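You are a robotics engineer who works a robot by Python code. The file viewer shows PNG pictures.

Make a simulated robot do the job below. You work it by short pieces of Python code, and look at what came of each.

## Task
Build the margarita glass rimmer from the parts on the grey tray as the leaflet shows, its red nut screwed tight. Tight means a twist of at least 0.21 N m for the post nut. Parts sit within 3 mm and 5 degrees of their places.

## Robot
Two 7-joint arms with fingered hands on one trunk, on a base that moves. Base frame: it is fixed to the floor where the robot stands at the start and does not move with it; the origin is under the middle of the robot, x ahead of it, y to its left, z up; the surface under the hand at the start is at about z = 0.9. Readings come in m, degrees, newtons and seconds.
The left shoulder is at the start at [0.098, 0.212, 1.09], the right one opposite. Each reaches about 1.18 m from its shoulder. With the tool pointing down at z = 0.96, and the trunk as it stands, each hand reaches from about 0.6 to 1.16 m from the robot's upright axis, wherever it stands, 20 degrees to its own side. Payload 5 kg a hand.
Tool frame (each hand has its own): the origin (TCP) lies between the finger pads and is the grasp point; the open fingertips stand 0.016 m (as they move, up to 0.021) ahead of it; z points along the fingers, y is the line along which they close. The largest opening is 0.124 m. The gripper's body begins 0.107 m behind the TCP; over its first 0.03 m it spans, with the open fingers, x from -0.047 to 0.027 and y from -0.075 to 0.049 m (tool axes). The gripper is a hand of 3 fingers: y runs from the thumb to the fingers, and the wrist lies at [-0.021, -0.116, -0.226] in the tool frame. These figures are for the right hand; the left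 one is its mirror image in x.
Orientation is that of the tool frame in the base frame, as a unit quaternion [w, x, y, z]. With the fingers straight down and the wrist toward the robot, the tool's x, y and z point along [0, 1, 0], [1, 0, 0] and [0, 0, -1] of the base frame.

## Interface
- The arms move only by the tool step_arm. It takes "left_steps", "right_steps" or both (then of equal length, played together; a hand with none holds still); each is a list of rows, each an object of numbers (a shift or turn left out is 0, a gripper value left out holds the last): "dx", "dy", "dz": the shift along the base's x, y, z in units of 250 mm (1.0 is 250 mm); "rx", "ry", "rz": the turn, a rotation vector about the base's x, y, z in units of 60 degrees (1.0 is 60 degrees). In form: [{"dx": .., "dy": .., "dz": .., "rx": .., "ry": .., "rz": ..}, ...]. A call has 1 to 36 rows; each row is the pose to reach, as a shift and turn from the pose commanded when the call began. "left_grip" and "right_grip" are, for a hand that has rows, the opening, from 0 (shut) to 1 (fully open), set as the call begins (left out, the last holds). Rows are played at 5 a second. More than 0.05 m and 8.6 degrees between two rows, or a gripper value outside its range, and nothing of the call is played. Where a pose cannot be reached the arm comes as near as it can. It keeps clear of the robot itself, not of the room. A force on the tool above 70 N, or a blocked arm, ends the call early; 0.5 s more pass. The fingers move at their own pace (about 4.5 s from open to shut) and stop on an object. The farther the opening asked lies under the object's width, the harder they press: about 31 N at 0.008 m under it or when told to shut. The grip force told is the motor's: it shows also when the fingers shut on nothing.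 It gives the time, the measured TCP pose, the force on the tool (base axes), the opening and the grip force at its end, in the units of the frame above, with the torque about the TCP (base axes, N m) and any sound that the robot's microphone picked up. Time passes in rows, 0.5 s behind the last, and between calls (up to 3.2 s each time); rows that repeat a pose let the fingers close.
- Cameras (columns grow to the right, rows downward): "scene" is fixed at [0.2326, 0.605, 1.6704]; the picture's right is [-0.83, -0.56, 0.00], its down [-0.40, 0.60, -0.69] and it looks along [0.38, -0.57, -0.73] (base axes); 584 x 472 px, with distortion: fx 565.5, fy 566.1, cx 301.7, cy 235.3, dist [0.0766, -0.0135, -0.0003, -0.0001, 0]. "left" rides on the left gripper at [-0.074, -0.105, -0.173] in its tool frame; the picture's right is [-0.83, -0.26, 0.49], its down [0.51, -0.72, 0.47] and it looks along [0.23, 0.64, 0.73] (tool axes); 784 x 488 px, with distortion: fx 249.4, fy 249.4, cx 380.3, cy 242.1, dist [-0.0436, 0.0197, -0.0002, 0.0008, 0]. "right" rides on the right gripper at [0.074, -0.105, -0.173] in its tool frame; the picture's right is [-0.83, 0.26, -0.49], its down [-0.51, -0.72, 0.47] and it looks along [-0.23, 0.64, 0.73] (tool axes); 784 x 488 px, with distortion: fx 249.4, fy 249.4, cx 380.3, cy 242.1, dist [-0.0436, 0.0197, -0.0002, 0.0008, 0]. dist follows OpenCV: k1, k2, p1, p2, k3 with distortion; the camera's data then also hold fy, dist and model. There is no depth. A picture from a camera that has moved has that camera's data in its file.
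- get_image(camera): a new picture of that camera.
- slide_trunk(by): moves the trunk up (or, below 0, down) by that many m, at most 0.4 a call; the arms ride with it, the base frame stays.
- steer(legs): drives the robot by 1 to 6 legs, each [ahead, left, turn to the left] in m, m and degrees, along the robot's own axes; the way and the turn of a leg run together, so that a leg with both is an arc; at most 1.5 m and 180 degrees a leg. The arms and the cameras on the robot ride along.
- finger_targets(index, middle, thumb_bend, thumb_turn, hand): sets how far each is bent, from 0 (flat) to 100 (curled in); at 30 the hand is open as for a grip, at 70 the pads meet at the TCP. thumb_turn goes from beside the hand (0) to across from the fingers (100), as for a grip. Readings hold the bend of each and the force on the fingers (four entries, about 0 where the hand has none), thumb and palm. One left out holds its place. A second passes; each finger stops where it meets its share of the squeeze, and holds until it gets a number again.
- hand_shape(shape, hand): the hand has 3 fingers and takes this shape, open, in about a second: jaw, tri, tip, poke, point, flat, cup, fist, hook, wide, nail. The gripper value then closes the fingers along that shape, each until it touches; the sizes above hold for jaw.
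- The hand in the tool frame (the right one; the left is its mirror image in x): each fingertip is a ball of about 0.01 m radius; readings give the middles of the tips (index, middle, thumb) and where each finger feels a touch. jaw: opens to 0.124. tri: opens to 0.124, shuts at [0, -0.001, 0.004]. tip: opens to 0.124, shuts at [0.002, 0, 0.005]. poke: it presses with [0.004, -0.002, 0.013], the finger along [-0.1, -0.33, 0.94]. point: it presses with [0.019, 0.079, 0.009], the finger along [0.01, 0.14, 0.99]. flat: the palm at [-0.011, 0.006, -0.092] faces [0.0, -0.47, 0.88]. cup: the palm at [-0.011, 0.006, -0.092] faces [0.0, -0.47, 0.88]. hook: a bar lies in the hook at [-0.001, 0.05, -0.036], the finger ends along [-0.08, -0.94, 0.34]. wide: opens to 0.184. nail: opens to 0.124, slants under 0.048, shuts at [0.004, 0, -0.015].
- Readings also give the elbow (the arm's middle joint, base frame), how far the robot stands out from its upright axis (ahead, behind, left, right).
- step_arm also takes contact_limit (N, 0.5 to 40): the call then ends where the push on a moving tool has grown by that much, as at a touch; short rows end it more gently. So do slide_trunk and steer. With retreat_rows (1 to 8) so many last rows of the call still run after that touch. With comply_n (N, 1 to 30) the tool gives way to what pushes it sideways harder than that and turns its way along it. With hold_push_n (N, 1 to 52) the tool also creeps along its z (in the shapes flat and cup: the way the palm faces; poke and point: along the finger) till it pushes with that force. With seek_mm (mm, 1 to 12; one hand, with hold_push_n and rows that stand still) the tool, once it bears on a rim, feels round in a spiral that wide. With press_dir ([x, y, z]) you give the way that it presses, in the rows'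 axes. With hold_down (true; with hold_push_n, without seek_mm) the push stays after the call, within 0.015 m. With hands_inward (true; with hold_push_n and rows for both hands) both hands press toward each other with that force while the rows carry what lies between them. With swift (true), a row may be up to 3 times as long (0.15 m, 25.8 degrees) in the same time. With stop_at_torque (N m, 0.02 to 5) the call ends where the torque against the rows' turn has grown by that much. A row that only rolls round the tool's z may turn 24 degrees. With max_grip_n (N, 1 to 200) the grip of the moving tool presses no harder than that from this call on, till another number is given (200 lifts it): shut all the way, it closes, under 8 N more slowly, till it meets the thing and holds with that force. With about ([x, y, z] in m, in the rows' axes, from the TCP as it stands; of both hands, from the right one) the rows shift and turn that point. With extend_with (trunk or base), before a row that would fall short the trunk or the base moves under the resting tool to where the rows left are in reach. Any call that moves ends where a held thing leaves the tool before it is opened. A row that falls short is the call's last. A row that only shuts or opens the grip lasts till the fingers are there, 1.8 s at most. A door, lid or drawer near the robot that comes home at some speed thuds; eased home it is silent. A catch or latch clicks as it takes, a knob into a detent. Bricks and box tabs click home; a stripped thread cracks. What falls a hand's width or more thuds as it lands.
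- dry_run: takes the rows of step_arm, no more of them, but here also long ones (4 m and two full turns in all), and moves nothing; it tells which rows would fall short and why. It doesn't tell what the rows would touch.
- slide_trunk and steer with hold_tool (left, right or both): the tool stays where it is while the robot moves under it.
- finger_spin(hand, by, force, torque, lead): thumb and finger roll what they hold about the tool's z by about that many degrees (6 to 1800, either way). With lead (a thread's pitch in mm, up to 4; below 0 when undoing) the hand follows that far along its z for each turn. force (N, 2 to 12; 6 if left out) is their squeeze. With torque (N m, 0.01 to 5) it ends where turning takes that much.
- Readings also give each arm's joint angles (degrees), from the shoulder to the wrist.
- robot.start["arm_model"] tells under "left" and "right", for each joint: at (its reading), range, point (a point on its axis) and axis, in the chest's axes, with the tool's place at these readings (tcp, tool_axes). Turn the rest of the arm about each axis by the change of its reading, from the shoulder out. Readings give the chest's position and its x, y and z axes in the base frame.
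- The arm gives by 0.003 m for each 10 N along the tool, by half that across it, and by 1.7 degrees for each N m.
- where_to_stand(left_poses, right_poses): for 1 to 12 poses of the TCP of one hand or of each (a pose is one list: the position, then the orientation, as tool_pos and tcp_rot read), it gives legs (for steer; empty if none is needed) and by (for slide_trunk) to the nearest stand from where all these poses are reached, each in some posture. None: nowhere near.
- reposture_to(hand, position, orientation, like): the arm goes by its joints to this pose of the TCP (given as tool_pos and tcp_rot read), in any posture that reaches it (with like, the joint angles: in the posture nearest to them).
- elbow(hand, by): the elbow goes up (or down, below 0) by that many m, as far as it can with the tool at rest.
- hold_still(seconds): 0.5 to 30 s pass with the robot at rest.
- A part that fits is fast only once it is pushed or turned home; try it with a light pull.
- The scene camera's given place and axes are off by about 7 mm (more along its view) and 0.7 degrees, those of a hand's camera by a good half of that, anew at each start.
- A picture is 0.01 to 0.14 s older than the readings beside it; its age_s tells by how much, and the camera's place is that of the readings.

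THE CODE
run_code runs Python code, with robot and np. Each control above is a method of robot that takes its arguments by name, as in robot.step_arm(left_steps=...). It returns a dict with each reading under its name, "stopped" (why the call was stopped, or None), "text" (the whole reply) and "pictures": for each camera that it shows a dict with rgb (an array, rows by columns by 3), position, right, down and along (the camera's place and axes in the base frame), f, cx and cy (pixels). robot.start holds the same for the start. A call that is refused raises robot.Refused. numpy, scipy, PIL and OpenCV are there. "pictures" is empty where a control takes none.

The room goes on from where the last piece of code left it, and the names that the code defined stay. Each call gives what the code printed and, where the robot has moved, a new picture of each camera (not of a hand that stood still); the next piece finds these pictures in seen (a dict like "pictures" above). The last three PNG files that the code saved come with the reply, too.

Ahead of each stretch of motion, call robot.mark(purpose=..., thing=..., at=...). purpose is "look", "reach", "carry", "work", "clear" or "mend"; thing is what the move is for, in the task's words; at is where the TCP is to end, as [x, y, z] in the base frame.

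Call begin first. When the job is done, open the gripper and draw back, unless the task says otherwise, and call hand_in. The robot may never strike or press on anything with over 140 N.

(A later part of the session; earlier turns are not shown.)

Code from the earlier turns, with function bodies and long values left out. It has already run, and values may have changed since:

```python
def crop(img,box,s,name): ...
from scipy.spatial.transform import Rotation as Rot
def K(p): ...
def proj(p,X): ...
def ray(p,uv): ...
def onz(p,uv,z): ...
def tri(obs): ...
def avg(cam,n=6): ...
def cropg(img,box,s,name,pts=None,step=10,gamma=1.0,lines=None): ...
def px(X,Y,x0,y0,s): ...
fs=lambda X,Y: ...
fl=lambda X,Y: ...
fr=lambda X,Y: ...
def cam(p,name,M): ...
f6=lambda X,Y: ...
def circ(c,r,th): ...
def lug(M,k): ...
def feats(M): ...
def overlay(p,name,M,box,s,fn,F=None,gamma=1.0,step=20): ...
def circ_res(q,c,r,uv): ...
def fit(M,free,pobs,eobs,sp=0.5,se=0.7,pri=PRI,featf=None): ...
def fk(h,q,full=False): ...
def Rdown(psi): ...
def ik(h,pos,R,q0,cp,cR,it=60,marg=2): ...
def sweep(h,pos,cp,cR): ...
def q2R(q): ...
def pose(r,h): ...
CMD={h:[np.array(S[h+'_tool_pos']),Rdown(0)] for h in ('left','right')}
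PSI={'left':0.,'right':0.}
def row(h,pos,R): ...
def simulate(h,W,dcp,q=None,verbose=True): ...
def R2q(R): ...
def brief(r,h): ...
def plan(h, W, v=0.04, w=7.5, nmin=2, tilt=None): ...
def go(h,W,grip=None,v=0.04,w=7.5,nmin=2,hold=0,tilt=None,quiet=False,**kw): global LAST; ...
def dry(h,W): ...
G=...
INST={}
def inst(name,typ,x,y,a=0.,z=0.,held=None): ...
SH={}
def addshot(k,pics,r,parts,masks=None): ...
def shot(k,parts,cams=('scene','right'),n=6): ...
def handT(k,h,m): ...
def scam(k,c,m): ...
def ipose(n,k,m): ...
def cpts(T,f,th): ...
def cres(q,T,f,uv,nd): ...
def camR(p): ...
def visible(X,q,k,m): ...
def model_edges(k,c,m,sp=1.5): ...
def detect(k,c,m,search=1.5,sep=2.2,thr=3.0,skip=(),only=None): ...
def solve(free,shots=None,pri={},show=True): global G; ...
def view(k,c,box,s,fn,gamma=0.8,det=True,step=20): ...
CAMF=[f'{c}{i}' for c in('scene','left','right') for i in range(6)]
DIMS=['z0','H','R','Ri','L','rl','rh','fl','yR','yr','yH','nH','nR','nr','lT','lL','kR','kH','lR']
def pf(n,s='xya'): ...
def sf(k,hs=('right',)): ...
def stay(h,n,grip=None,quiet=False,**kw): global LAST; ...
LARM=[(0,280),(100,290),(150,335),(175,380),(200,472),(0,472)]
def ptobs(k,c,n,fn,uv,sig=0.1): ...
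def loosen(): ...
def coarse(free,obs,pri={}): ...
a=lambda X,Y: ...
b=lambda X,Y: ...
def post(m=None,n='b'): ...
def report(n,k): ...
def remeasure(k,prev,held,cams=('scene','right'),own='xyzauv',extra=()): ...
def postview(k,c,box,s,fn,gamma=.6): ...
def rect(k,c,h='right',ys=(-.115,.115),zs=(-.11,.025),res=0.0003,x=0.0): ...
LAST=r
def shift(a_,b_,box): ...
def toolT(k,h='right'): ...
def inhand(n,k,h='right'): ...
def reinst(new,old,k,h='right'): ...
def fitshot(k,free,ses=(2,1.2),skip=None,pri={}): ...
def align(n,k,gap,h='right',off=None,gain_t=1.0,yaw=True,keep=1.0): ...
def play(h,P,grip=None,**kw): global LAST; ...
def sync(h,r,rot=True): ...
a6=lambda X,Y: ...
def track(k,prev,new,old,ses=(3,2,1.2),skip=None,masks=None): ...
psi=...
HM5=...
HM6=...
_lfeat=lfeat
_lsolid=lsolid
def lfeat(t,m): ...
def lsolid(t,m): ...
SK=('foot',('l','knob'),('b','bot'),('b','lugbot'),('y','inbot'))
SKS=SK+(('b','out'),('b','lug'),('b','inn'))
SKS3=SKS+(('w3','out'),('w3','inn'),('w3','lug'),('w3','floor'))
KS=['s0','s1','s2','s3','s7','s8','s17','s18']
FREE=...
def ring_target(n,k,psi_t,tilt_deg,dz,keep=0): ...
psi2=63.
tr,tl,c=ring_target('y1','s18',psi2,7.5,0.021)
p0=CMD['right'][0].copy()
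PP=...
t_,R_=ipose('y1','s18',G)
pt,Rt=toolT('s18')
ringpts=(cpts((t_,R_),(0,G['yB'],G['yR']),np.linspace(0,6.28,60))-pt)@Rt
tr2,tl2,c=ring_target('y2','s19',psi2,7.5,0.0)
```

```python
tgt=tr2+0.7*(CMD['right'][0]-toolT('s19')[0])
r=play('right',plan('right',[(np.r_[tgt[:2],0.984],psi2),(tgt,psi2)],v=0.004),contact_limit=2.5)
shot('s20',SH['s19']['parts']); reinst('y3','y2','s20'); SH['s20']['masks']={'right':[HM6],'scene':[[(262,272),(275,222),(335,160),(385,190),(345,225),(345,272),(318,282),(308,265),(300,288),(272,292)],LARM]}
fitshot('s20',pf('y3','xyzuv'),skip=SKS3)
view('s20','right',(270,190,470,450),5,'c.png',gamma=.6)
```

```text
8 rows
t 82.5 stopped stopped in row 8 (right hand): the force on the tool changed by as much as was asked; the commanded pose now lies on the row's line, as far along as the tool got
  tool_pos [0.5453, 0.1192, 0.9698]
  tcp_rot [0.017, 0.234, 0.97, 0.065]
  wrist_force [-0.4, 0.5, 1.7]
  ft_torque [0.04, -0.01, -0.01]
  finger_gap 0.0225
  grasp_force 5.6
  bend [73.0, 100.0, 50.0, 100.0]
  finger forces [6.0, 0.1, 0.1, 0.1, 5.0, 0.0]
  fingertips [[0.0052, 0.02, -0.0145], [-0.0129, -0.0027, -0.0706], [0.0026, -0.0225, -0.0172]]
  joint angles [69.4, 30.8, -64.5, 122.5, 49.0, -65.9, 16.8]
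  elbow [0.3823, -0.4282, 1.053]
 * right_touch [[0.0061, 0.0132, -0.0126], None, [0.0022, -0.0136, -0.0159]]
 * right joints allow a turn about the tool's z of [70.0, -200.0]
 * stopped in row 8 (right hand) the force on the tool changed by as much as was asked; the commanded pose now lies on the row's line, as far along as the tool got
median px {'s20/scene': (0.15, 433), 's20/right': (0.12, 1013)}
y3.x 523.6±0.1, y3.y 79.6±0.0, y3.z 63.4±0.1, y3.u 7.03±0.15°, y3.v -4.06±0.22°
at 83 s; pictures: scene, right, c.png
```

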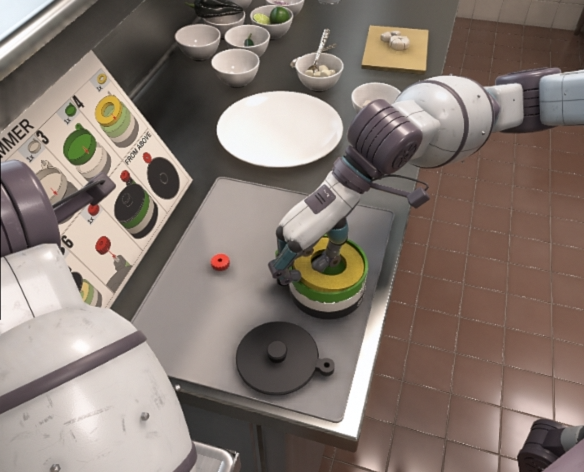

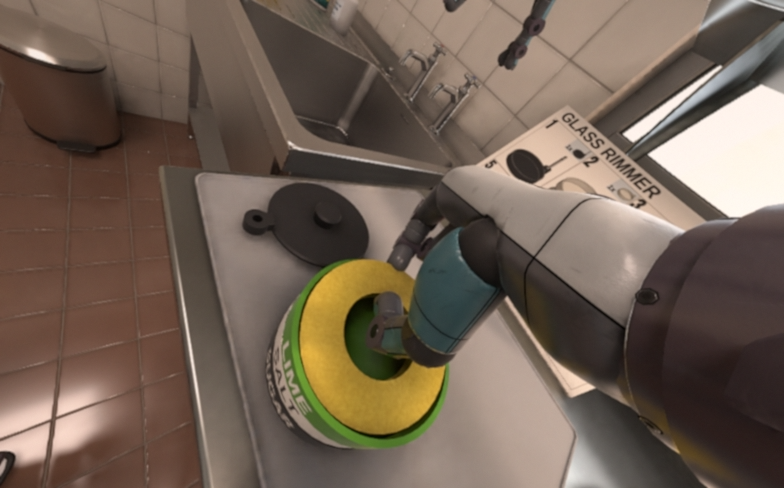

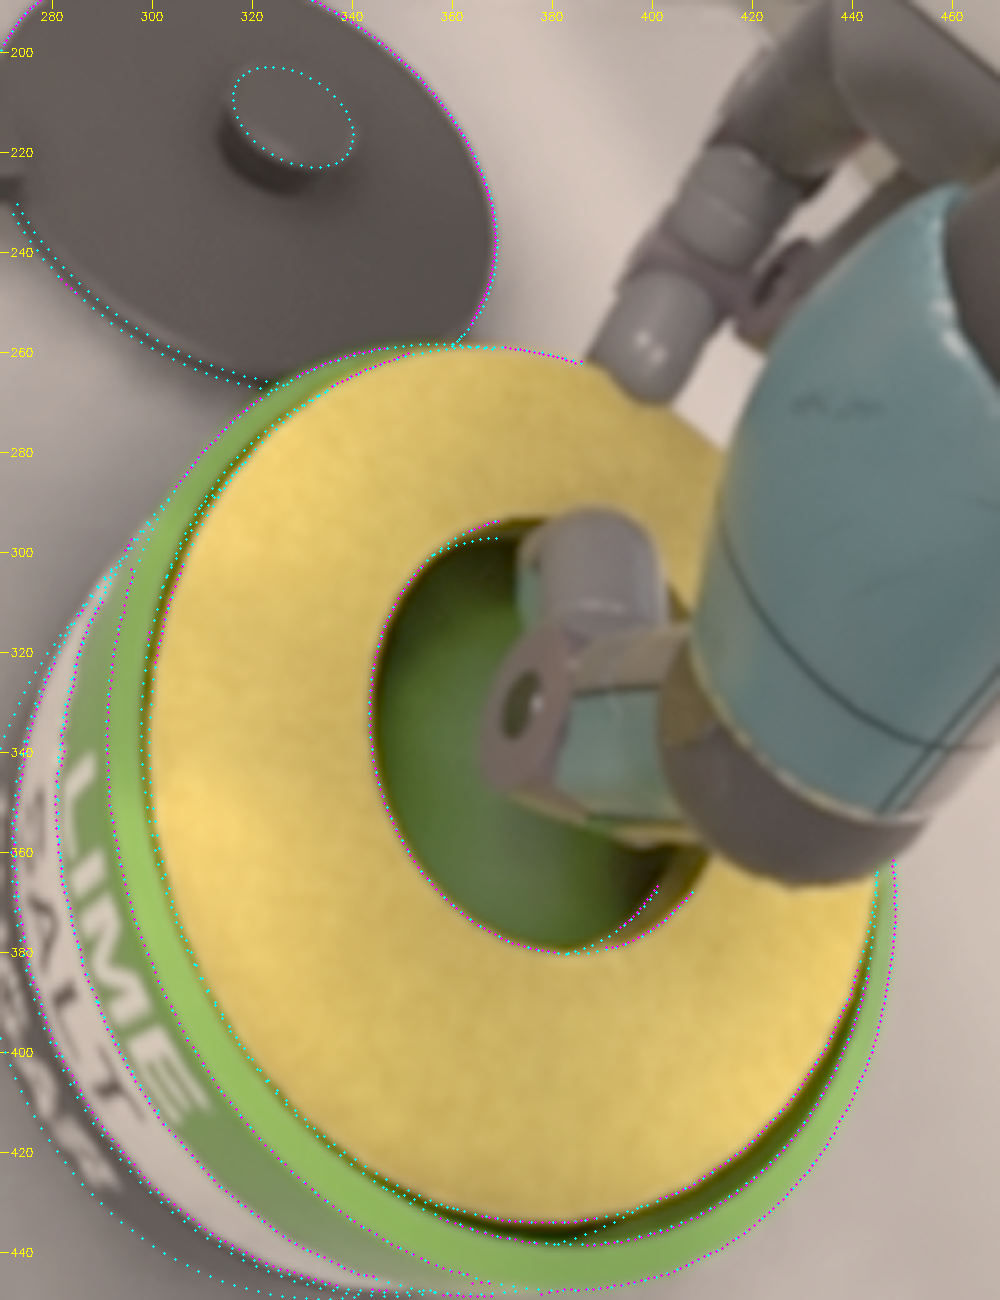

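```python
CMD['right']=[np.r_[tgt[:2],0.9697],PP[-1][1]]; PSI['right']=psi2
p0=CMD['right'][0].copy(); p1=p0-0.0008*Rdown(psi2)[:,1]+[0,0,0.001]
robot.mark(purpose='clear',thing='yellow sponge ring',at=p1.tolist())
r=play('right',[(p1,CMD['right'][1],psi2)]*4,grip=0.039/0.124)
inst('ys','ring',G['gs.x'],G['gs.y'],z=0.052)
shot('s21',['b','l','n','w3','gs','ys']); SH['s21']['masks']={'right':[HM5,HM6],'scene':SH['s20']['masks']['scene']}
fitshot('s21',pf('ys','xyzuv'),ses=(3,2,1.2),skip=SKS3)
view('s21','right',(270,190,470,450),5,'c.png',gamma=.6)
```

```text
4 rows
t 83.8 stopped None
  tool_pos [0.5448, 0.1182, 0.9689]
  tcp_rot [0.017, 0.234, 0.97, 0.065]
  wrist_force [0.5, 0.2, -0.7]
  ft_torque [0.03, 0.01, -0.01]
  finger_gap 0.0397
  grasp_force 0.0
  bend [69.0, 96.0, 50.0, 100.0]
  finger forces [0.1, 0.0, 0.0, 0.1, 0.0, 0.1]
  fingertips [[0.0039, 0.0288, -0.0152], [-0.0126, -0.0036, -0.0628], [0.0035, -0.0315, -0.0167]]
  joint angles [69.4, 31.0, -64.4, 122.7, 49.2, -66.1, 16.8]
  elbow [0.3868, -0.4314, 1.0534]
 * left_mean force [0.03, -0.04, 0.07]
 * right_mean force [0.16, -0.02, -0.26]
 * right joints allow a turn about the tool's z of [70.0, -200.0]
median px {'s21/scene': (0.13, 429), 's21/right': (0.11, 1225)}
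ys.x 524.0±0.1, ys.y 79.6±0.1, ys.z 52.8±0.1, ys.u 0.03±0.12°, ys.v -0.30±0.16°
at 84 s; pictures: scene, right, c.png
```

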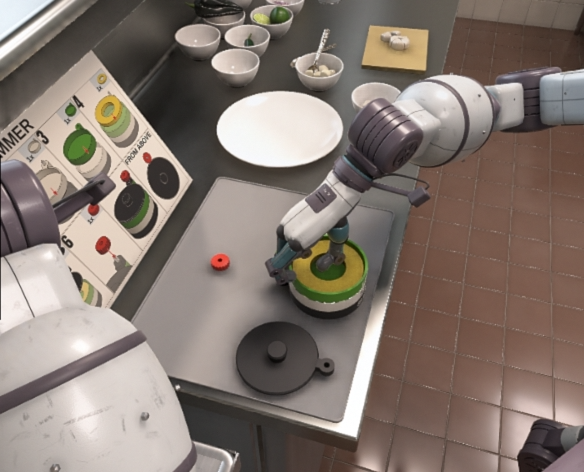

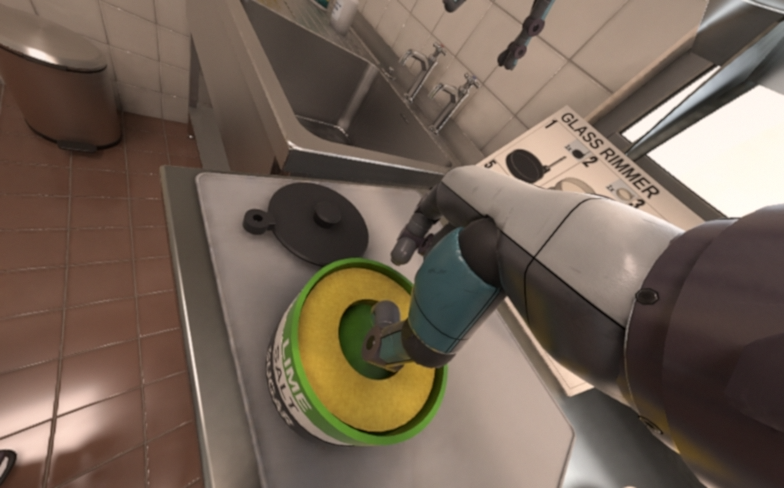

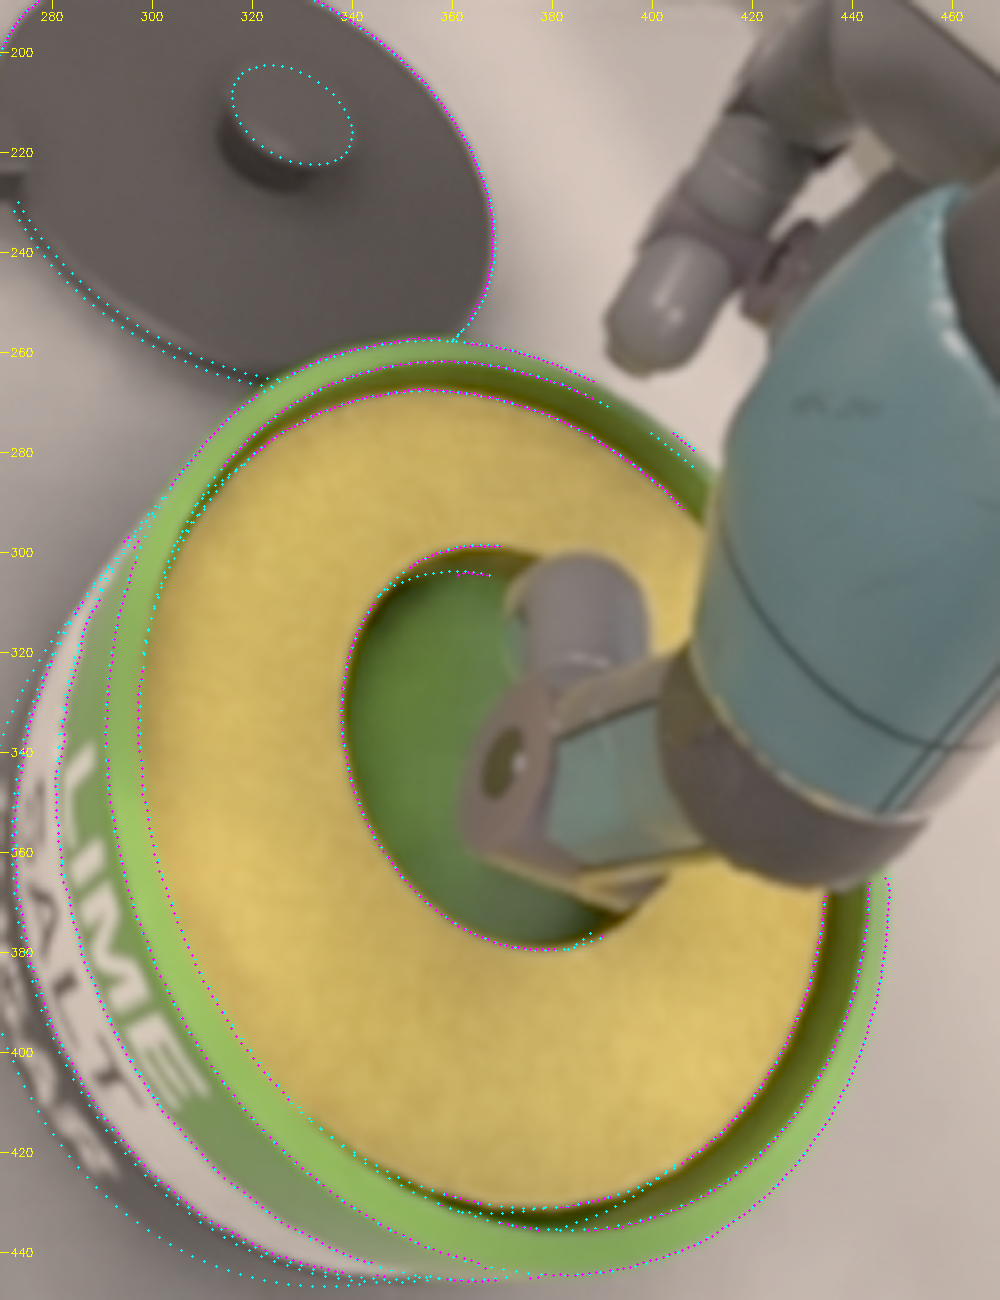

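```python
cp=np.array(LAST['chest position']); cR=np.array(LAST['chest axes']).T; print(cp)
def camdist(h,q):
    x,R,pts,axs=fk(h,q,True); c=x+R@np.array([0.074 if h=='right' else -0.074,-0.105,-0.173])
    d=axs[4]; v=c-pts[5]; return round(float(np.linalg.norm(v-d*(v@d))),3),round(float(v@d),3)
for k in('s0','s3','s11','s12','s14','s16','s6','s7'): print(k,camdist('right',SH[k]['r']['right_joint angles']))
def sim(h,W,q=None):
    q=np.array(LAST[h+'_joint angles']); pp,aa=CMD[h][0],PSI[h]
    for p,a_ in W:
        for s in np.linspace(0,1,10): q,e,pts=ik(h,pp+(np.array(p)-pp)*s,Rdown(aa+(a_-aa)*s),q,cp,cR,marg=0)
        pp,aa=np.array(p),a_; print('  ',p,a_,q.round(0),round(e,4),'elbow',pts[3],camdist(h,q))
for pk in (-55,-35,-10):
    W=[([.53,.17,1.01],30),([.518,.235,.98],pk),([.518,.235,.928],pk),([.518,.235,1.0],pk+40),([.52,.17,1.03],pk+90),([.52,.12,1.03],pk+135),([.524,.079,1.03],pk+179),([.524,.079,0.995],pk+179)]
    print(pk); sim('right',W); dry('right',W)
for pk,sg in ((-200,1),(-130,1),(30,-1)):
    W=[([.6,.35,1.08],pk/2),([.518,.235,.98],pk),([.518,.235,.928],pk),([.518,.235,1.0],pk+40*sg),([.52,.17,1.03],pk+90*sg),([.52,.12,1.03],pk+135*sg),([.524,.079,1.03],pk+179*sg),([.524,.079,0.995],pk+179*sg)]
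    print('left',pk); sim('left',W)
```

```text
[ 0.0306 -0.0009  1.3199]
s0 (0.103, 0.036)
s3 (0.057, -0.093)
s11 (0.059, -0.092)
s12 (0.059, -0.092)
s14 (0.054, -0.095)
s16 (0.054, -0.095)
s6 (0.059, -0.092)
s7 (0.106, 0.025)
-55
   [0.53, 0.17, 1.01] 30 [ 74.  16. -67. 123.  32. -97.  54.] 0.0 elbow [ 0.4392 -0.3092  1.0508] (0.093, 0.057)
   [0.518, 0.235, 0.98] -55 [ 107.   -8. -101.   97.   73. -115.  159.] 0.0 elbow [ 0.5173 -0.1105  1.2844] (0.105, 0.03)
   [0.518, 0.235, 0.928] -55 [ 104.   -9. -104.   95.   70. -112.  159.] 0.0 elbow [ 0.5137 -0.106   1.2565] (0.104, 0.033)
   [0.518, 0.235, 1.0] -15 [ 114.   -2. -105.  111.   60.  -98.  129.] 0.0 elbow [ 0.5256 -0.1636  1.3453] (0.073, 0.081)
   [0.52, 0.17, 1.03] 35 [ 121.   18. -109.  125.   52.  -63.   85.] 0.0 elbow [ 0.5078 -0.3288  1.3944] (0.031, 0.105)
   [0.52, 0.12, 1.03] 80 [ 129.   26. -119.  120.   85.  -28.   16.] 0.0 elbow [ 0.4728 -0.3949  1.4462] (0.1, 0.045)
   [0.524, 0.079, 1.03] 124 [ 115.   30. -104.  108.  123.  -55.  -59.] 0.0 elbow [ 0.4807 -0.42    1.3473] (0.098, -0.049)
   [0.524, 0.079, 0.995] 124 [ 113.   29. -106.  108.  121.  -53.  -61.] 0.0 elbow [ 0.4833 -0.4167  1.3292] (0.099, -0.046)
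every row is in reach
right fingertips at the last pose, as now bent (base frame): [[0.504, 0.102, 1.009], [0.536, 0.084, 1.057], [0.538, 0.053, 1.011]]
-35
   [0.53, 0.17, 1.01] 30 [ 74.  16. -67. 123.  32. -97.  54.] 0.0 elbow [ 0.4392 -0.3092  1.0508] (0.093, 0.057)
   [0.518, 0.235, 0.98] -35 [ 102.   -4.  -97.  104.   58. -115.  140.] 0.0 elbow [ 0.5195 -0.1438  1.2464] (0.096, 0.052)
   [0.518, 0.235, 0.928] -35 [  99.   -4. -101.  102.   55. -112.  140.] 0.0 elbow [ 0.5147 -0.1417  1.2201] (0.095, 0.055)
   [0.518, 0.235, 1.0] 5 [ 109.    4. -101.  115.   50.  -92.  109.] 0.0 elbow [ 0.5291 -0.214   1.3057] (0.052, 0.096)
   [0.52, 0.17, 1.03] 55 [ 116.   23. -104.  122.   57.  -53.   58.] 0.0 elbow [ 0.5014 -0.3677  1.3556] (0.07, 0.084)
   [0.52, 0.12, 1.03] 100 [ 116.   29. -105.  114.  105.  -42.  -23.] 0.0 elbow [ 0.4824 -0.4152  1.3539] (0.109, -0.003)
   [0.524, 0.079, 1.03] 144 [109.  26. -96. 103. 124. -72. -75.] 0.0 elbow [ 0.4947 -0.3909  1.3042] (0.077, -0.078)
   [0.524, 0.079, 0.995] 144 [107.  26. -98. 102. 122. -70. -76.] 0.0 elbow [ 0.4949 -0.3887  1.2862] (0.079, -0.075)
every row is in reach
right fingertips at the last pose, as now bent (base frame): [[0.497, 0.094, 1.009], [0.534, 0.088, 1.057], [0.547, 0.059, 1.011]]
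-10
   [0.53, 0.17, 1.01] 30 [ 74.  16. -67. 123.  32. -97.  54.] 0.0 elbow [ 0.4392 -0.3092  1.0508] (0.093, 0.057)
   [0.518, 0.235, 0.98] -10 [  87.    2.  -86.  111.   34. -115.  105.] 0.0 elbow [ 0.4934 -0.193   1.1325] (0.085, 0.069)
   [0.518, 0.235, 0.928] -10 [  84.    3.  -89.  110.   30. -111.  106.] 0.0 elbow [ 0.4838 -0.1989  1.1101] (0.08, 0.074)
   [0.518, 0.235, 1.0] 30 [ 93.  12. -87. 118.  40. -86.  74.] 0.0 elbow [ 0.5069 -0.2754  1.1832] (0.065, 0.088)
   [0.52, 0.17, 1.03] 80 [ 99.  26. -87. 117.  74. -57.  13.] 0.0 elbow [ 0.4889 -0.3894  1.2373] (0.106, 0.025)
   [0.52, 0.12, 1.03] 125 [ 98.  26. -83. 106. 108. -69. -50.] 0.0 elbow [ 0.4869 -0.3891  1.2261] (0.088, -0.065)
   [0.524, 0.079, 1.03] 169 [ 98.  20. -83.  97. 117. -95. -89.] 0.0 elbow [ 0.5035 -0.3424  1.2286] (0.046, -0.099)
   [0.524, 0.079, 0.995] 169 [ 96.  20. -85.  97. 115. -94. -91.] 0.0 elbow [ 0.5    -0.342   1.2113] (0.049, -0.098)
every row is in reach
right fingertips at the last pose, as now bent (base frame): [[0.494, 0.082, 1.009], [0.53, 0.092, 1.057], [0.553, 0.071, 1.011]]
left -200
   [0.6, 0.35, 1.08] -100.0 [  58.   50.  -16.  101.  100. -108.  -62.] 0.0 elbow [0.2709 0.573  1.0898] (0.03, 0.105)
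   [0.518, 0.235, 0.98] -200 [  95.   49.  -85.  111.  105. -115. -133.] 0.0 elbow [0.3805 0.5476 1.2288] (0.084, 0.07)
   [0.518, 0.235, 0.928] -200 [  91.   48.  -87.  109.  100. -112. -135.] 0.0 elbow [0.3787 0.5432 1.2072] (0.088, 0.065)
   [0.518, 0.235, 1.0] -160 [  93.   55.  -80.  109.  116. -100. -104.] 0.0 elbow [0.3392 0.5849 1.2342] (0.056, 0.094)
   [0.52, 0.17, 1.03] -110 [ 93.  62. -78. 118. 113. -71. -59.] 0.0 elbow [0.2997 0.6147 1.2472] (0.081, 0.073)
   [0.52, 0.12, 1.03] -65 [ 94.  64. -81. 131.  81. -54.   2.] 0.0 elbow [0.2833 0.6257 1.2554] (0.109, -0.013)
   [0.524, 0.079, 1.03] -21 [ 92.  54. -81. 140.  46. -78.  66.] 0.0 elbow [0.348  0.576  1.2258] (0.068, -0.086)
   [0.524, 0.079, 0.995] -21 [ 89.  54. -83. 139.  41. -76.  66.] 0.0 elbow [0.3425 0.5759 1.2084] (0.066, -0.087)
left -130
   [0.6, 0.35, 1.08] -65.0 [ 47.  55.  -7. 111.  89. -92. -33.] 0.0 elbow [0.212  0.5988 1.0826] (0.082, 0.072)
   [0.518, 0.235, 0.98] -130 [  52.   44.  -26.  111.   98. -112.  -76.] 0.0 elbow [0.2673 0.5319 1.0311] (0.009, 0.109)
   [0.518, 0.235, 0.928] -130 [  48.   44.  -27.  110.   94. -109.  -81.] 0.0 elbow [0.2496 0.53   1.0163] (0.015, 0.108)
   [0.518, 0.235, 1.0] -90 [ 42.  49. -15. 121.  90. -94. -45.] 0.0 elbow [0.2048 0.5651 1.0295] (0.068, 0.086)
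   [0.52, 0.17, 1.03] -40 [ 41.  44. -17. 137.  57. -91.  12.] 0.0 elbow [0.2105 0.5371 1.0006] (0.109, 0.004)
   [0.52, 0.12, 1.03] 5 [  54.   37.  -40.  142.   27. -115.   62.] 0.0001 elbow [0.2982 0.4813 1.0049] (0.099, -0.046)
   [0.524, 0.079, 1.03] 49 [ 109.   33.  -99.  132.   64. -115.  145.] 0.0 elbow [0.4686 0.4441 1.3075] (0.099, -0.046)
   [0.524, 0.079, 0.995] 49 [ 107.   33. -101.  132.   60. -113.  146.] 0.0 elbow [0.4691 0.4419 1.2881] (0.099, -0.047)
left 30
   [0.6, 0.35, 1.08] 15.0 [  45.   54.  -12.  130.   41. -102.   49.] 0.0 elbow [0.2059 0.592  1.0675] (0.1, -0.045)
   [0.518, 0.235, 0.98] 30 [  44.   48.  -35.  141.   21. -115.   78.] 0.0001 elbow [0.2182 0.5513 1.0204] (0.092, -0.06)
   [0.518, 0.235, 0.928] 30 [  40.   49.  -38.  139.   16. -109.   79.] 0.0001 elbow [0.1915 0.5559 1.0117] (0.085, -0.069)
   [0.518, 0.235, 1.0] -10 [ 43.  64. -30. 141.  43. -81.  49.] 0.0 elbow [0.1675 0.6323 1.1168] (0.089, -0.063)
   [0.52, 0.17, 1.03] -60 [ 55.  60. -35. 132.  76. -72.  -3.] 0.0 elbow [0.2222 0.6143 1.1196] (0.109, 0.012)
   [0.52, 0.12, 1.03] -105 [ 65.  47. -42. 120.  97. -88. -44.] 0.0 elbow [0.3114 0.5462 1.0918] (0.074, 0.081)
   [0.524, 0.079, 1.03] -149 [  74.   34.  -51.  109.  105. -109.  -75.] 0.0 elbow [0.3966 0.4558 1.0904] (0.015, 0.108)
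   [0.524, 0.079, 0.995] -149 [  71.   34.  -52.  108.  102. -107.  -78.] 0.0 elbow [0.3858 0.4577 1.0765] (0.017, 0.108)
at 84 s; pictures: scene
```

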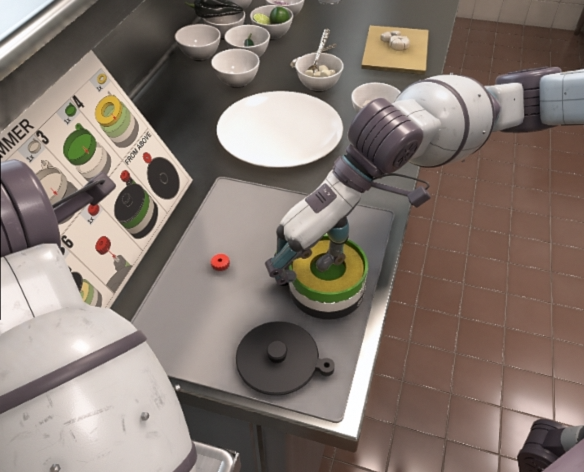

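```python
p0=CMD['right'][0].copy()
robot.mark(purpose='clear',thing='yellow sponge ring',at=[0.541,0.135,1.022])
r=play('right',plan('right',[(p0+[0,0,0.025],psi2),(np.array([0.541,0.135,1.022]),psi2-10)],tilt=[0,0,0],v=0.02))
psi=-45.; tk=np.array([G['l.x'],G['l.y'],0.962])
robot.mark(purpose='reach',thing='black lid',at=[tk[0],tk[1],0.93])
r=robot.hand_shape(shape='tri',hand='right'); brief(r,'right')
r=play('right',plan('right',[(np.array([0.524,0.21,1.02]),0),(tk+[0,0,0.02],psi+8),(tk,psi)],v=0.025,w=7.5),grip=0.052/0.124)
shot('s22',['b','l','n','w3','gs','ys'])
```

```text
4 rows
t 85.1 stopped None
  tool_pos [0.5401, 0.1359, 1.0207]
  tcp_rot [-0.001, 0.319, 0.948, -0.002]
  wrist_force [0.4, 1.1, -0.2]
  ft_torque [0.01, 0.04, -0.01]
  finger_gap 0.04
  grasp_force 0.0
  bend [69.0, 93.0, 50.0, 100.0]
  finger forces [0.0, 0.0, 0.0, 0.0, 0.1, 0.0]
  fingertips [[0.0039, 0.0288, -0.0152], [-0.0127, -0.0042, -0.0565], [0.0035, -0.0315, -0.0167]]
  joint angles [76.2, 23.8, -64.2, 122.5, 48.5, -82.7, 31.3]
  elbow [0.4348, -0.3753, 1.081]
 * right joints allow a turn about the tool's z of [120.0, -210.0]
t 86.0 stopped None
  tool_pos [0.5397, 0.1364, 1.0207]
  tcp_rot [-0.001, 0.318, 0.948, -0.001]
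  wrist_force [-0.1, -0.6, 0.5]
  ft_torque [-0.01, -0.01, 0.0]
  finger_gap 0.1207
  grasp_force 0.0
  bend [30.0, 33.0, 31.0, 96.0]
  finger forces [0.1, 0.0, 0.1, 0.0, 0.0, 0.0]
  fingertips [[0.0109, 0.0704, 0.0038], [-0.0131, 0.0658, 0.0056], [0.0006, -0.0718, 0.0032]]
  joint angles [76.2, 23.8, -64.3, 122.6, 48.5, -82.7, 31.2]
  elbow [0.4348, -0.3753, 1.081]
20 rows
t 90.6 stopped None
  tool_pos [0.5176, 0.2356, 0.9612]
  tcp_rot [0.0, 0.924, 0.382, 0.001]
  wrist_force [0.9, 0.2, -0.3]
  ft_torque [0.04, 0.01, 0.02]
  finger_gap 0.0514
  grasp_force 0.0
  bend [53.0, 53.0, 54.0, 100.0]
  finger forces [0.0, 0.0, 0.0, 0.0, 0.0, 0.0]
  fingertips [[0.0124, 0.0364, 0.0048], [-0.0116, 0.0348, 0.0051], [0.0, -0.0368, 0.0033]]
  joint angles [102.5, -6.1, -99.6, 100.1, 63.4, -115.2, 149.4]
  elbow [0.5207, -0.1241, 1.249]
 * right joints allow a turn about the tool's z of [20.0, -130.0]
at 91 s; pictures: scene, right
```

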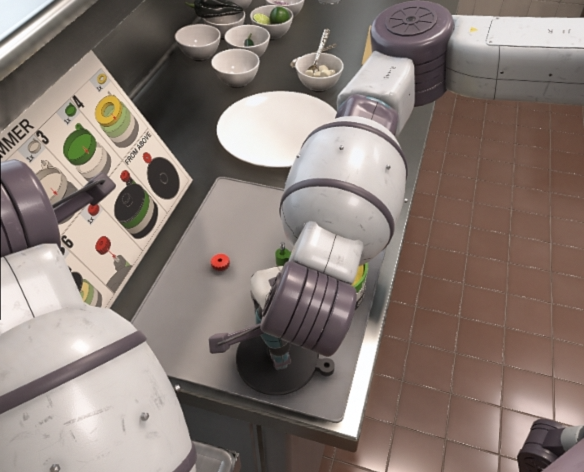

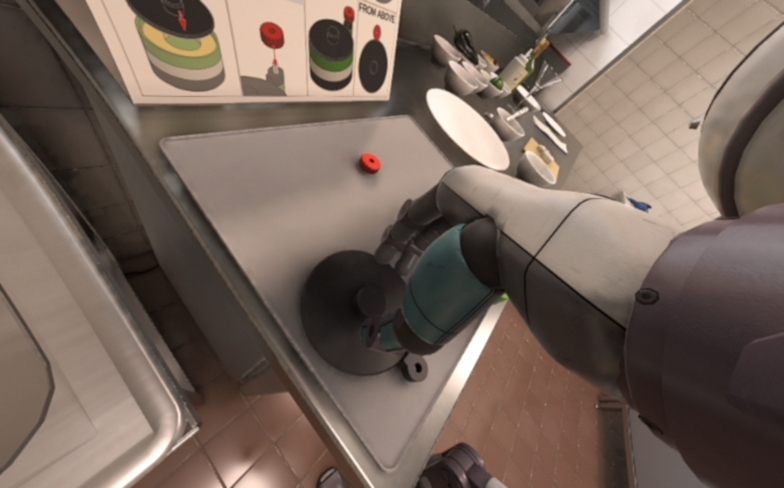

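```python
HM7=[(368,258),(400,195),(460,160),(784,190),(784,488),(690,488),(630,410),(560,365),(505,302),(432,358),(405,356),(380,355),(355,345),(355,320),(372,314),(392,312),(402,288)]
SH['s22']['masks']={'right':[HM7],'scene':[[(245,270),(275,262),(280,160),(400,100),(410,220),(360,270),(352,345),(325,358),(295,350),(295,372),(272,372),(258,338),(210,358),(205,335),(255,320)],LARM]}
fitshot('s22',[],skip=SKS3); print(toolT('s22')[0],CMD['right'][0])
view('s22','right',(280,220,450,400),6,'a.png',gamma=.5)
err=toolT('s22')[0]-CMD['right'][0]
if np.linalg.norm(err)<0.003:
    tk2=np.array([G['l.x'],G['l.y'],0.9275])-0.5*np.r_[err[:2],0]
    r=play('right',plan('right',[(tk2,psi)],v=0.005),contact_limit=2.5)
```

```text
median px {'s22/scene': (0.15, 141), 's22/right': (0.13, 240)}

[0.5186 0.2359 0.9619] [0.5184 0.2346 0.962 ]
11 rows
t 93.2 stopped stopped in row 10 (right hand): the force on the tool changed by as much as was asked; the commanded pose now lies on the row's line, as far along as the tool got
  tool_pos [0.5177, 0.2351, 0.9309]
  tcp_rot [0.0, 0.924, 0.382, 0.0]
  wrist_force [-0.1, -0.8, 1.9]
  ft_torque [0.01, -0.02, 0.05]
  finger_gap 0.0515
  grasp_force 0.0
  bend [53.0, 53.0, 53.0, 100.0]
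  finger forces [0.1, 0.1, 0.0, 0.0, 0.8, 0.0]
  fingertips [[0.0124, 0.0364, 0.0048], [-0.0116, 0.0348, 0.0051], [0.0, -0.0368, 0.0033]]
  joint angles [98.9, -6.0, -100.3, 98.9, 59.6, -115.1, 148.6]
  elbow [0.5115, -0.1283, 1.2207]
 * right_touch [None, None, [0.0048, -0.0422, 0.0153]]
 * right joints allow a turn about the tool's z of [20.0, -130.0]
 * stopped in row 10 (right hand) the force on the tool changed by as much as was asked; the commanded pose now lies on the row's line, as far along as the tool got
at 93 s; pictures: scene, right, a.png
```

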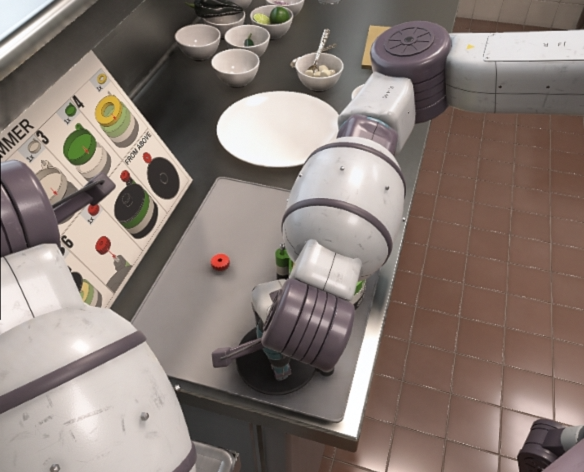

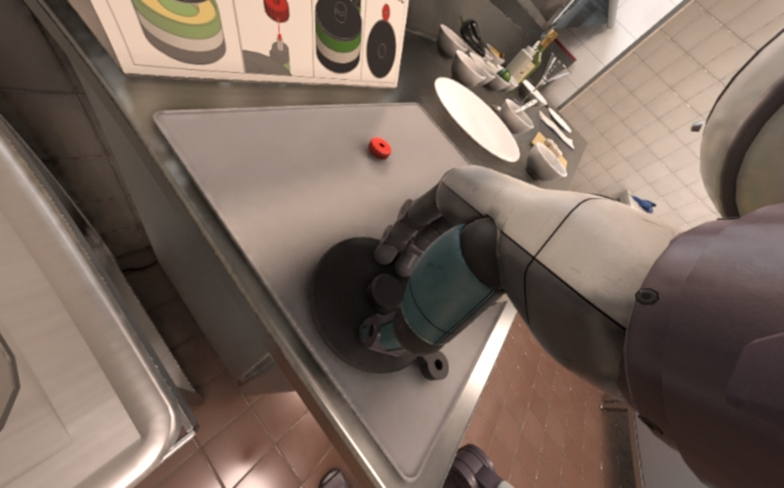

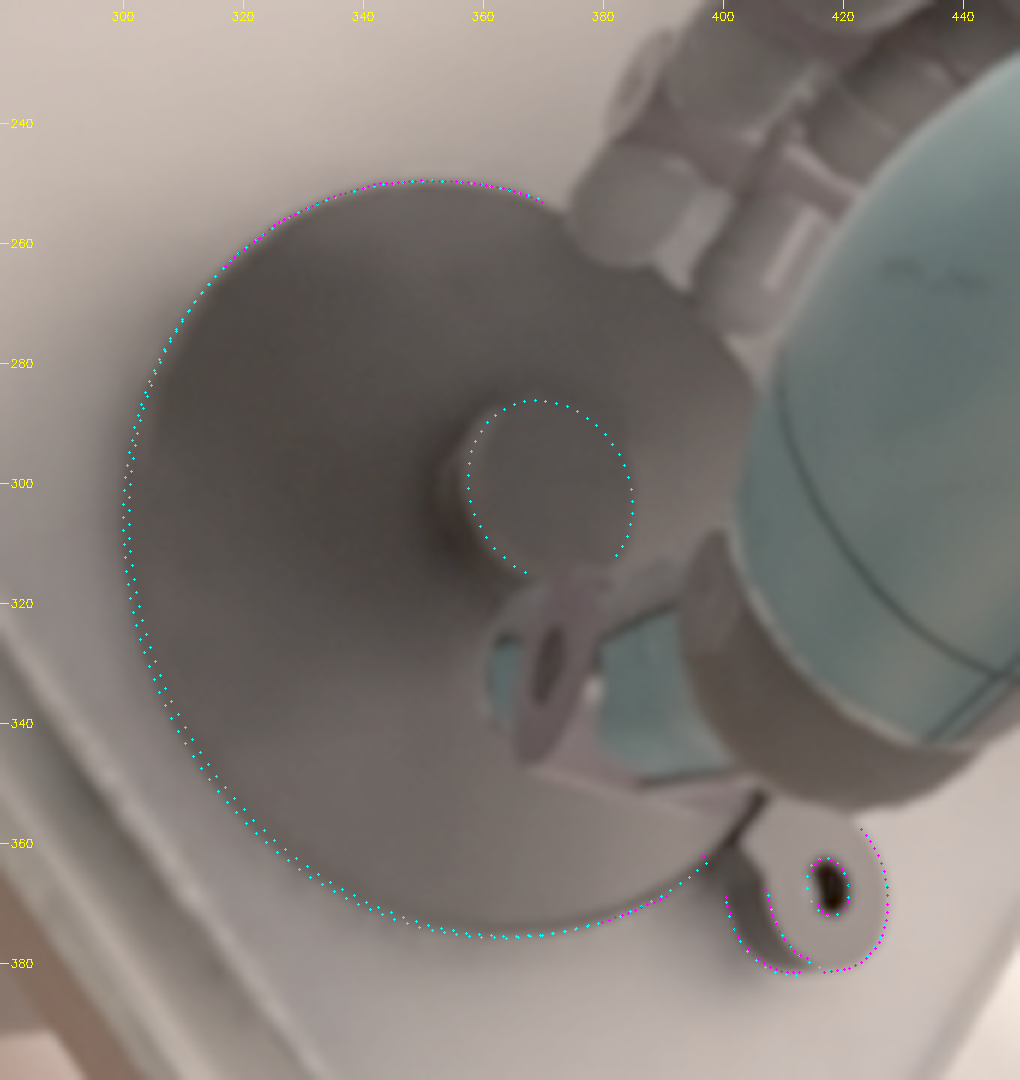

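```python
CMD['right']=[np.r_[tk2[:2],0.9308],Rdown(psi)]; PSI['right']=psi
p1=CMD['right'][0]+[0,0,0.0005]
r=play('right',[(p1,Rdown(psi),psi)]*10,grip=0.1,max_grip_n=12)
```

```text
10 rows
t 96.2 stopped None
  tool_pos [0.5174, 0.2351, 0.9311]
  tcp_rot [0.0, 0.924, 0.382, 0.0]
  wrist_force [0.5, 1.1, 0.0]
  ft_torque [0.01, 0.0, 0.05]
  finger_gap 0.0223
  grasp_force 8.5
  bend [64.0, 63.0, 62.0, 100.0]
  finger forces [3.8, 3.7, 0.0, 0.0, 10.2, 0.0]
  fingertips [[0.0114, 0.0186, 0.0043], [-0.0131, 0.0202, 0.0054], [-0.0001, -0.024, 0.0043]]
  joint angles [98.9, -6.0, -100.3, 98.9, 59.6, -115.1, 148.6]
  elbow [0.5115, -0.1283, 1.2207]
 * left_mean force [-0.02, -0.03, -0.05]
 * right_mean force [-0.22, 0.49, 0.37]
 * right_touch [[0.0083, 0.0128, 0.0037], [-0.0073, 0.0145, 0.0042], [0.0009, -0.0179, 0.0051]]
 * right joints allow a turn about the tool's z of [20.0, -130.0]
at 96 s; pictures: scene, right
```

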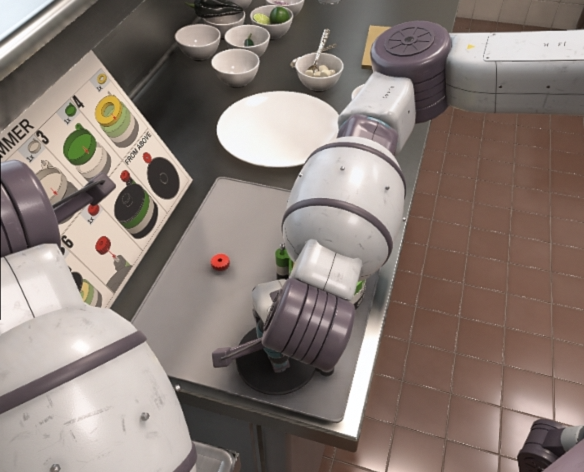

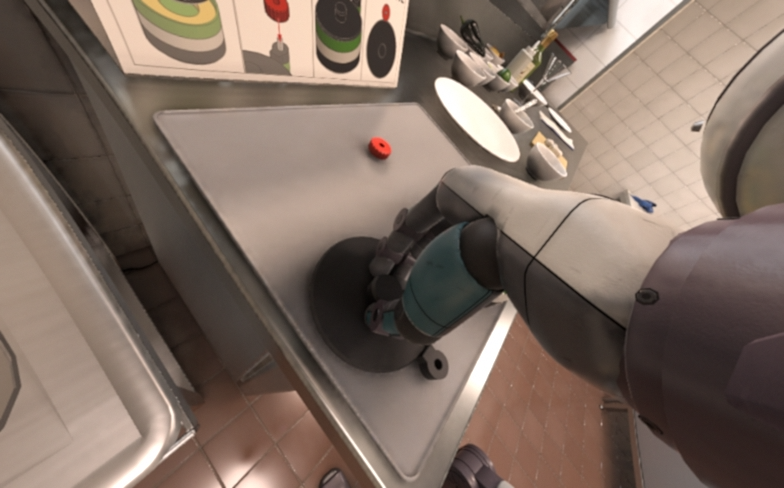

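```python
robot.mark(purpose='carry',thing='black lid',at=[0.524,0.079,0.997])
p0=CMD['right'][0].copy()
r=play('right',plan('right',[(p0+[0,0,0.018],psi)],v=0.005))
inst('l1','lid',G['l.x'],G['l.y'],G['l.a'],z=0.017,held=('right','s23'))
shot('s23',['b','l1','n','w3','gs','ys'])
HM8=[(362,262),(395,205),(460,160),(784,190),(784,488),(690,488),(630,410),(560,365),(505,298),(438,347),(405,348),(380,342),(358,332),(358,305),(366,296)]
SH['s23']['masks']={'right':[HM8],'scene':[[(245,270),(275,262),(280,160),(400,100),(410,220),(360,270),(352,352),(325,365),(295,358),(295,380),(272,380),(258,345),(210,368),(205,340),(255,325)],LARM]}
SKL=SKS3+('knob',)
fitshot('s23',pf('l1','xyzauv'),ses=(3,2,1.2),skip=SKL)
view('s23','right',(290,220,460,400),6,'a.png',gamma=.5)
```

```text
6 rows
t 97.7 stopped None
  tool_pos [0.5181, 0.2349, 0.9494]
  tcp_rot [0.001, 0.924, 0.382, 0.0]
  wrist_force [0.2, -0.5, -1.4]
  ft_torque [0.01, -0.03, 0.03]
  finger_gap 0.023
  grasp_force 12.4
  bend [64.0, 63.0, 61.0, 100.0]
  finger forces [5.5, 6.1, 0.0, 0.0, 11.9, 0.1]
  fingertips [[0.0114, 0.0186, 0.0043], [-0.012, 0.0196, 0.0054], [0.0006, -0.0249, 0.0033]]
  joint angles [100.9, -6.0, -99.9, 99.7, 61.8, -115.3, 149.0]
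  elbow [0.5163, -0.1266, 1.2383]
 * right_touch [[0.0088, 0.0126, 0.0042], [-0.0083, 0.014, 0.0043], [0.001, -0.0178, 0.0041]]
 * right joints allow a turn about the tool's z of [20.0, -130.0]
median px {'s23/scene': (0.27, 110), 's23/right': (0.13, 268)}
l1.x 518.6±0.2, l1.y 233.3±0.4, l1.z 18.7±0.3, l1.a -162.07±0.32°, l1.u 0.64±0.69°, l1.v -0.36±0.27°
at 98 s; pictures: scene, right, a.png
```

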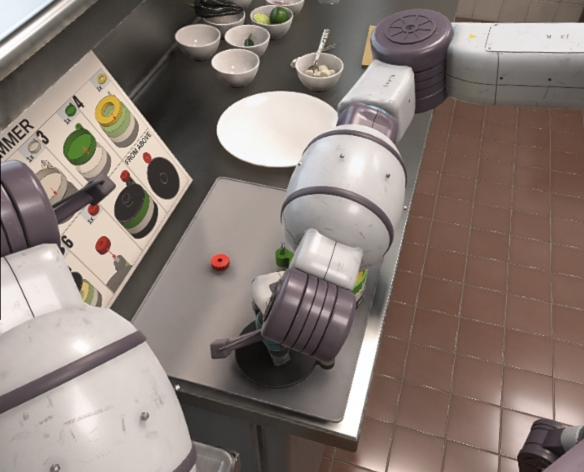

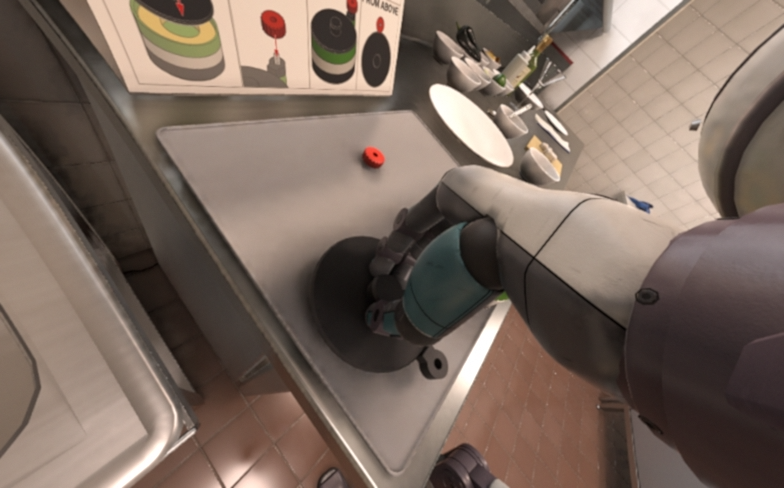

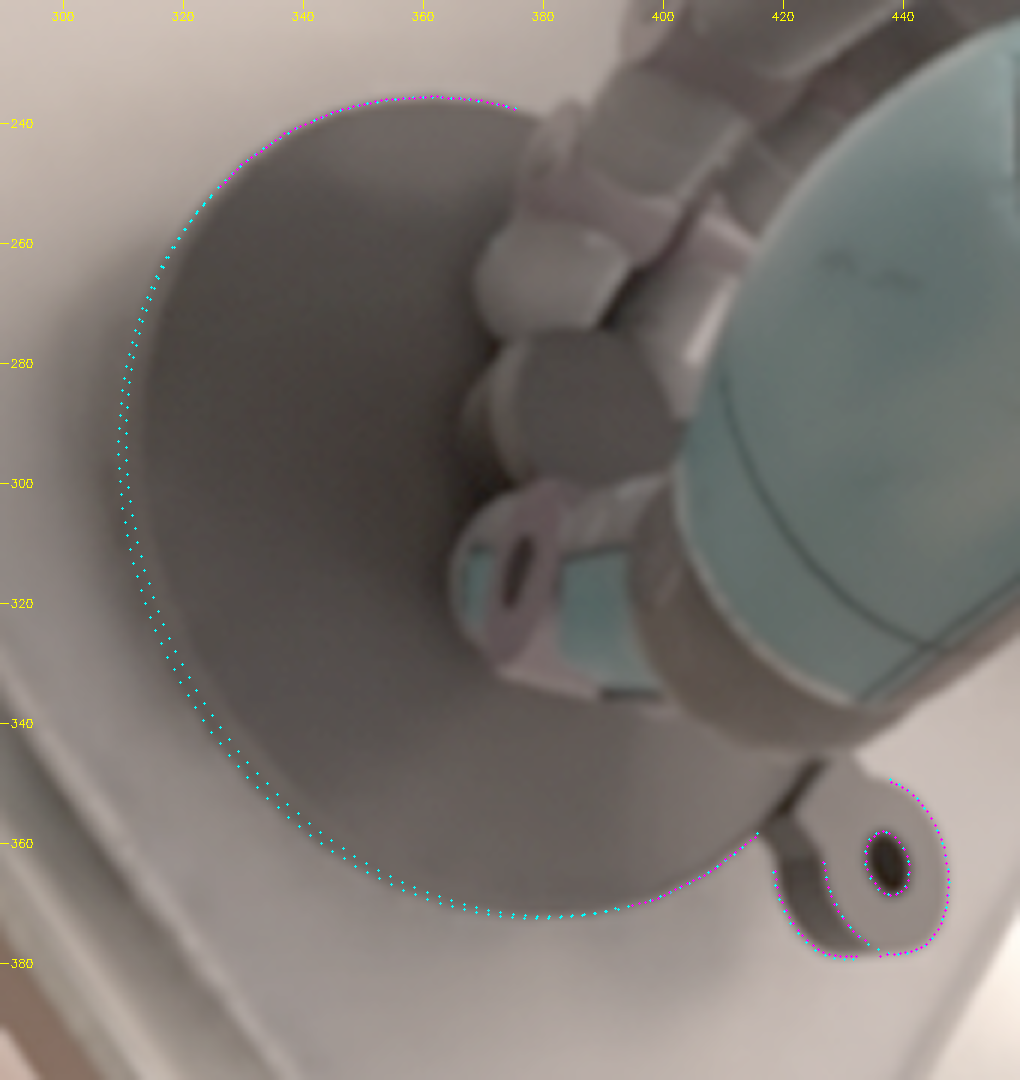

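```python
tb,psi1,tl=align('l1','s23',0.009,keep=0,gain_t=0.5,yaw=np.degrees(G['b.a']-G['l1.a'])); print(tb,psi1,np.degrees(tl))
p0=CMD['right'][0].copy()
PP=plan('right',[(p0+[0,0,0.045],psi+18),(np.array([0.519,0.21,1.036]),psi+60),(np.array([0.522,0.10,1.038]),psi1-25),(tb,psi1)],v=0.022,w=8.0,tilt=tl); print(len(PP))
d=robot.dry_run(right_steps=[row('right',p,R) for p,R,_ in PP]); print(d['text'])
if d['text'].startswith('every row') and len(PP)<=36:
    r=play('right',PP)
    if not r['stopped']:
        shot('s24',SH['s23']['parts']); reinst('l2','l1','s24')
```

```text
[0.5237 0.0782 1.0303] 133.95674567454844 [ 0.3181 -0.1842  0.    ]
35
every row is in reach
right fingertips at the last pose, as now bent (base frame): [[0.501, 0.085, 1.026], [0.518, 0.102, 1.026], [0.54, 0.062, 1.028]]
35 rows
t 105.1 stopped None
  tool_pos [0.5224, 0.0795, 1.0293]
  tcp_rot [0.004, -0.373, 0.928, 0.004]
  wrist_force [0.2, 0.5, -1.2]
  ft_torque [0.01, 0.02, 0.02]
  finger_gap 0.0221
  grasp_force 12.3
  bend [64.0, 63.0, 62.0, 100.0]
  finger forces [5.8, 6.6, 0.0, 0.1, 12.1, 0.0]
  fingertips [[0.0114, 0.0186, 0.0043], [-0.012, 0.0196, 0.0054], [-0.0001, -0.024, 0.0049]]
  joint angles [109.7, 28.8, -97.1, 106.0, 121.9, -64.3, -66.7]
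  elbow [0.4865, -0.4126, 1.3105]
 * right_touch [[0.0089, 0.0133, 0.0041], [-0.008, 0.0145, 0.0042], [0.0013, -0.0175, 0.0024]]
 * right joints allow a turn about the tool's z of [200.0, -130.0]
at 105 s; pictures: scene, right
```

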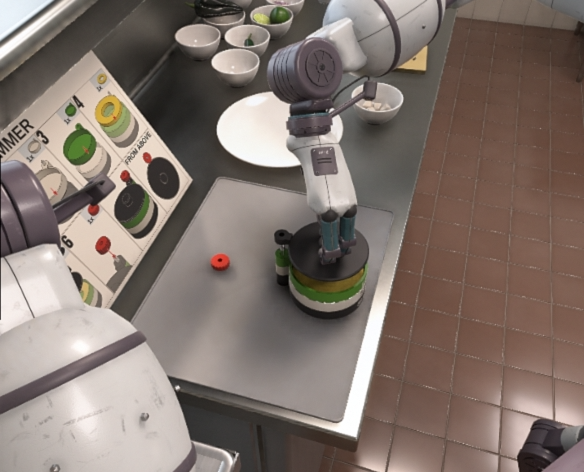

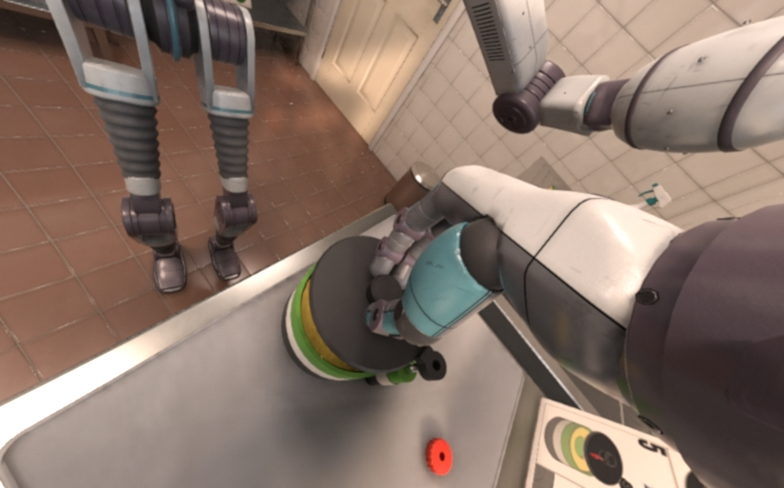

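```python
SH['s24']['masks']={'right':[HM8],'scene':[[(300,170),(355,170),(360,215),(358,250),(348,270),(316,270),(315,226),(305,215)],LARM]}
_detect=detect
def detect(k,c,m,search=1.5,sep=2.2,thr=3.0,skip=(),only=None):
    _detect(k,c,m,search,sep,thr,skip,only)
    # thin lid: also take its silhouette (the outer of the two near edges)
    for n in SH[k]['parts']:
        if INST[n]['typ']=='lid' and n!='l':
            E=SH[k]['E'][c]; _detect(k,c,m,search,0.0,thr*1.5,skip,[n]); E2=SH[k]['E'][c]; q=scam(k,c,m); t,R=ipose(n,k,m)
            for fn,sg in(('out',-1),('bot',1)):
                if (n,fn) in E2:
                    uv,nd=E2[(n,fn)]; X=onz(q,uv,t[2]); ok=sg*(((X-t)[:,:2])*(q['position']-X)[:,:2]).sum(1)>0
                    if ok.sum()>2: E[(n,fn)]=(uv[ok],nd[ok])
            SH[k]['E'][c]=E
fitshot('s24',pf('l2','xyzauv'),ses=(3,2,1.2,1.0),skip=SKL); report('l2','s24'); print(toolT('s24')[0],CMD['right'][0])
view('s24','right',(270,220,460,400),7,'a.png',gamma=.5); view('s24','scene',(255,205,390,330),10,'c.png',gamma=.5)
```

```text
median px {'s24/scene': (0.15, 483), 's24/right': (0.1, 662)}
l2.x 523.9±0.1, l2.y 80.7±0.1, l2.z 98.8±0.2, l2.a 15.88±0.13°, l2.u 0.06±0.26°, l2.v 0.51±0.14°
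hole bottom-post top mm [0.7001 0.1747 8.8949] hole top [ 0.8946  0.1525 30.5541] tilt deg [ 0.5146 -0.0588] yaw diff -1.000644479527678
[0.5244 0.0804 1.0304] [0.5237 0.0782 1.0303]
at 105 s; pictures: a.png, c.png
```

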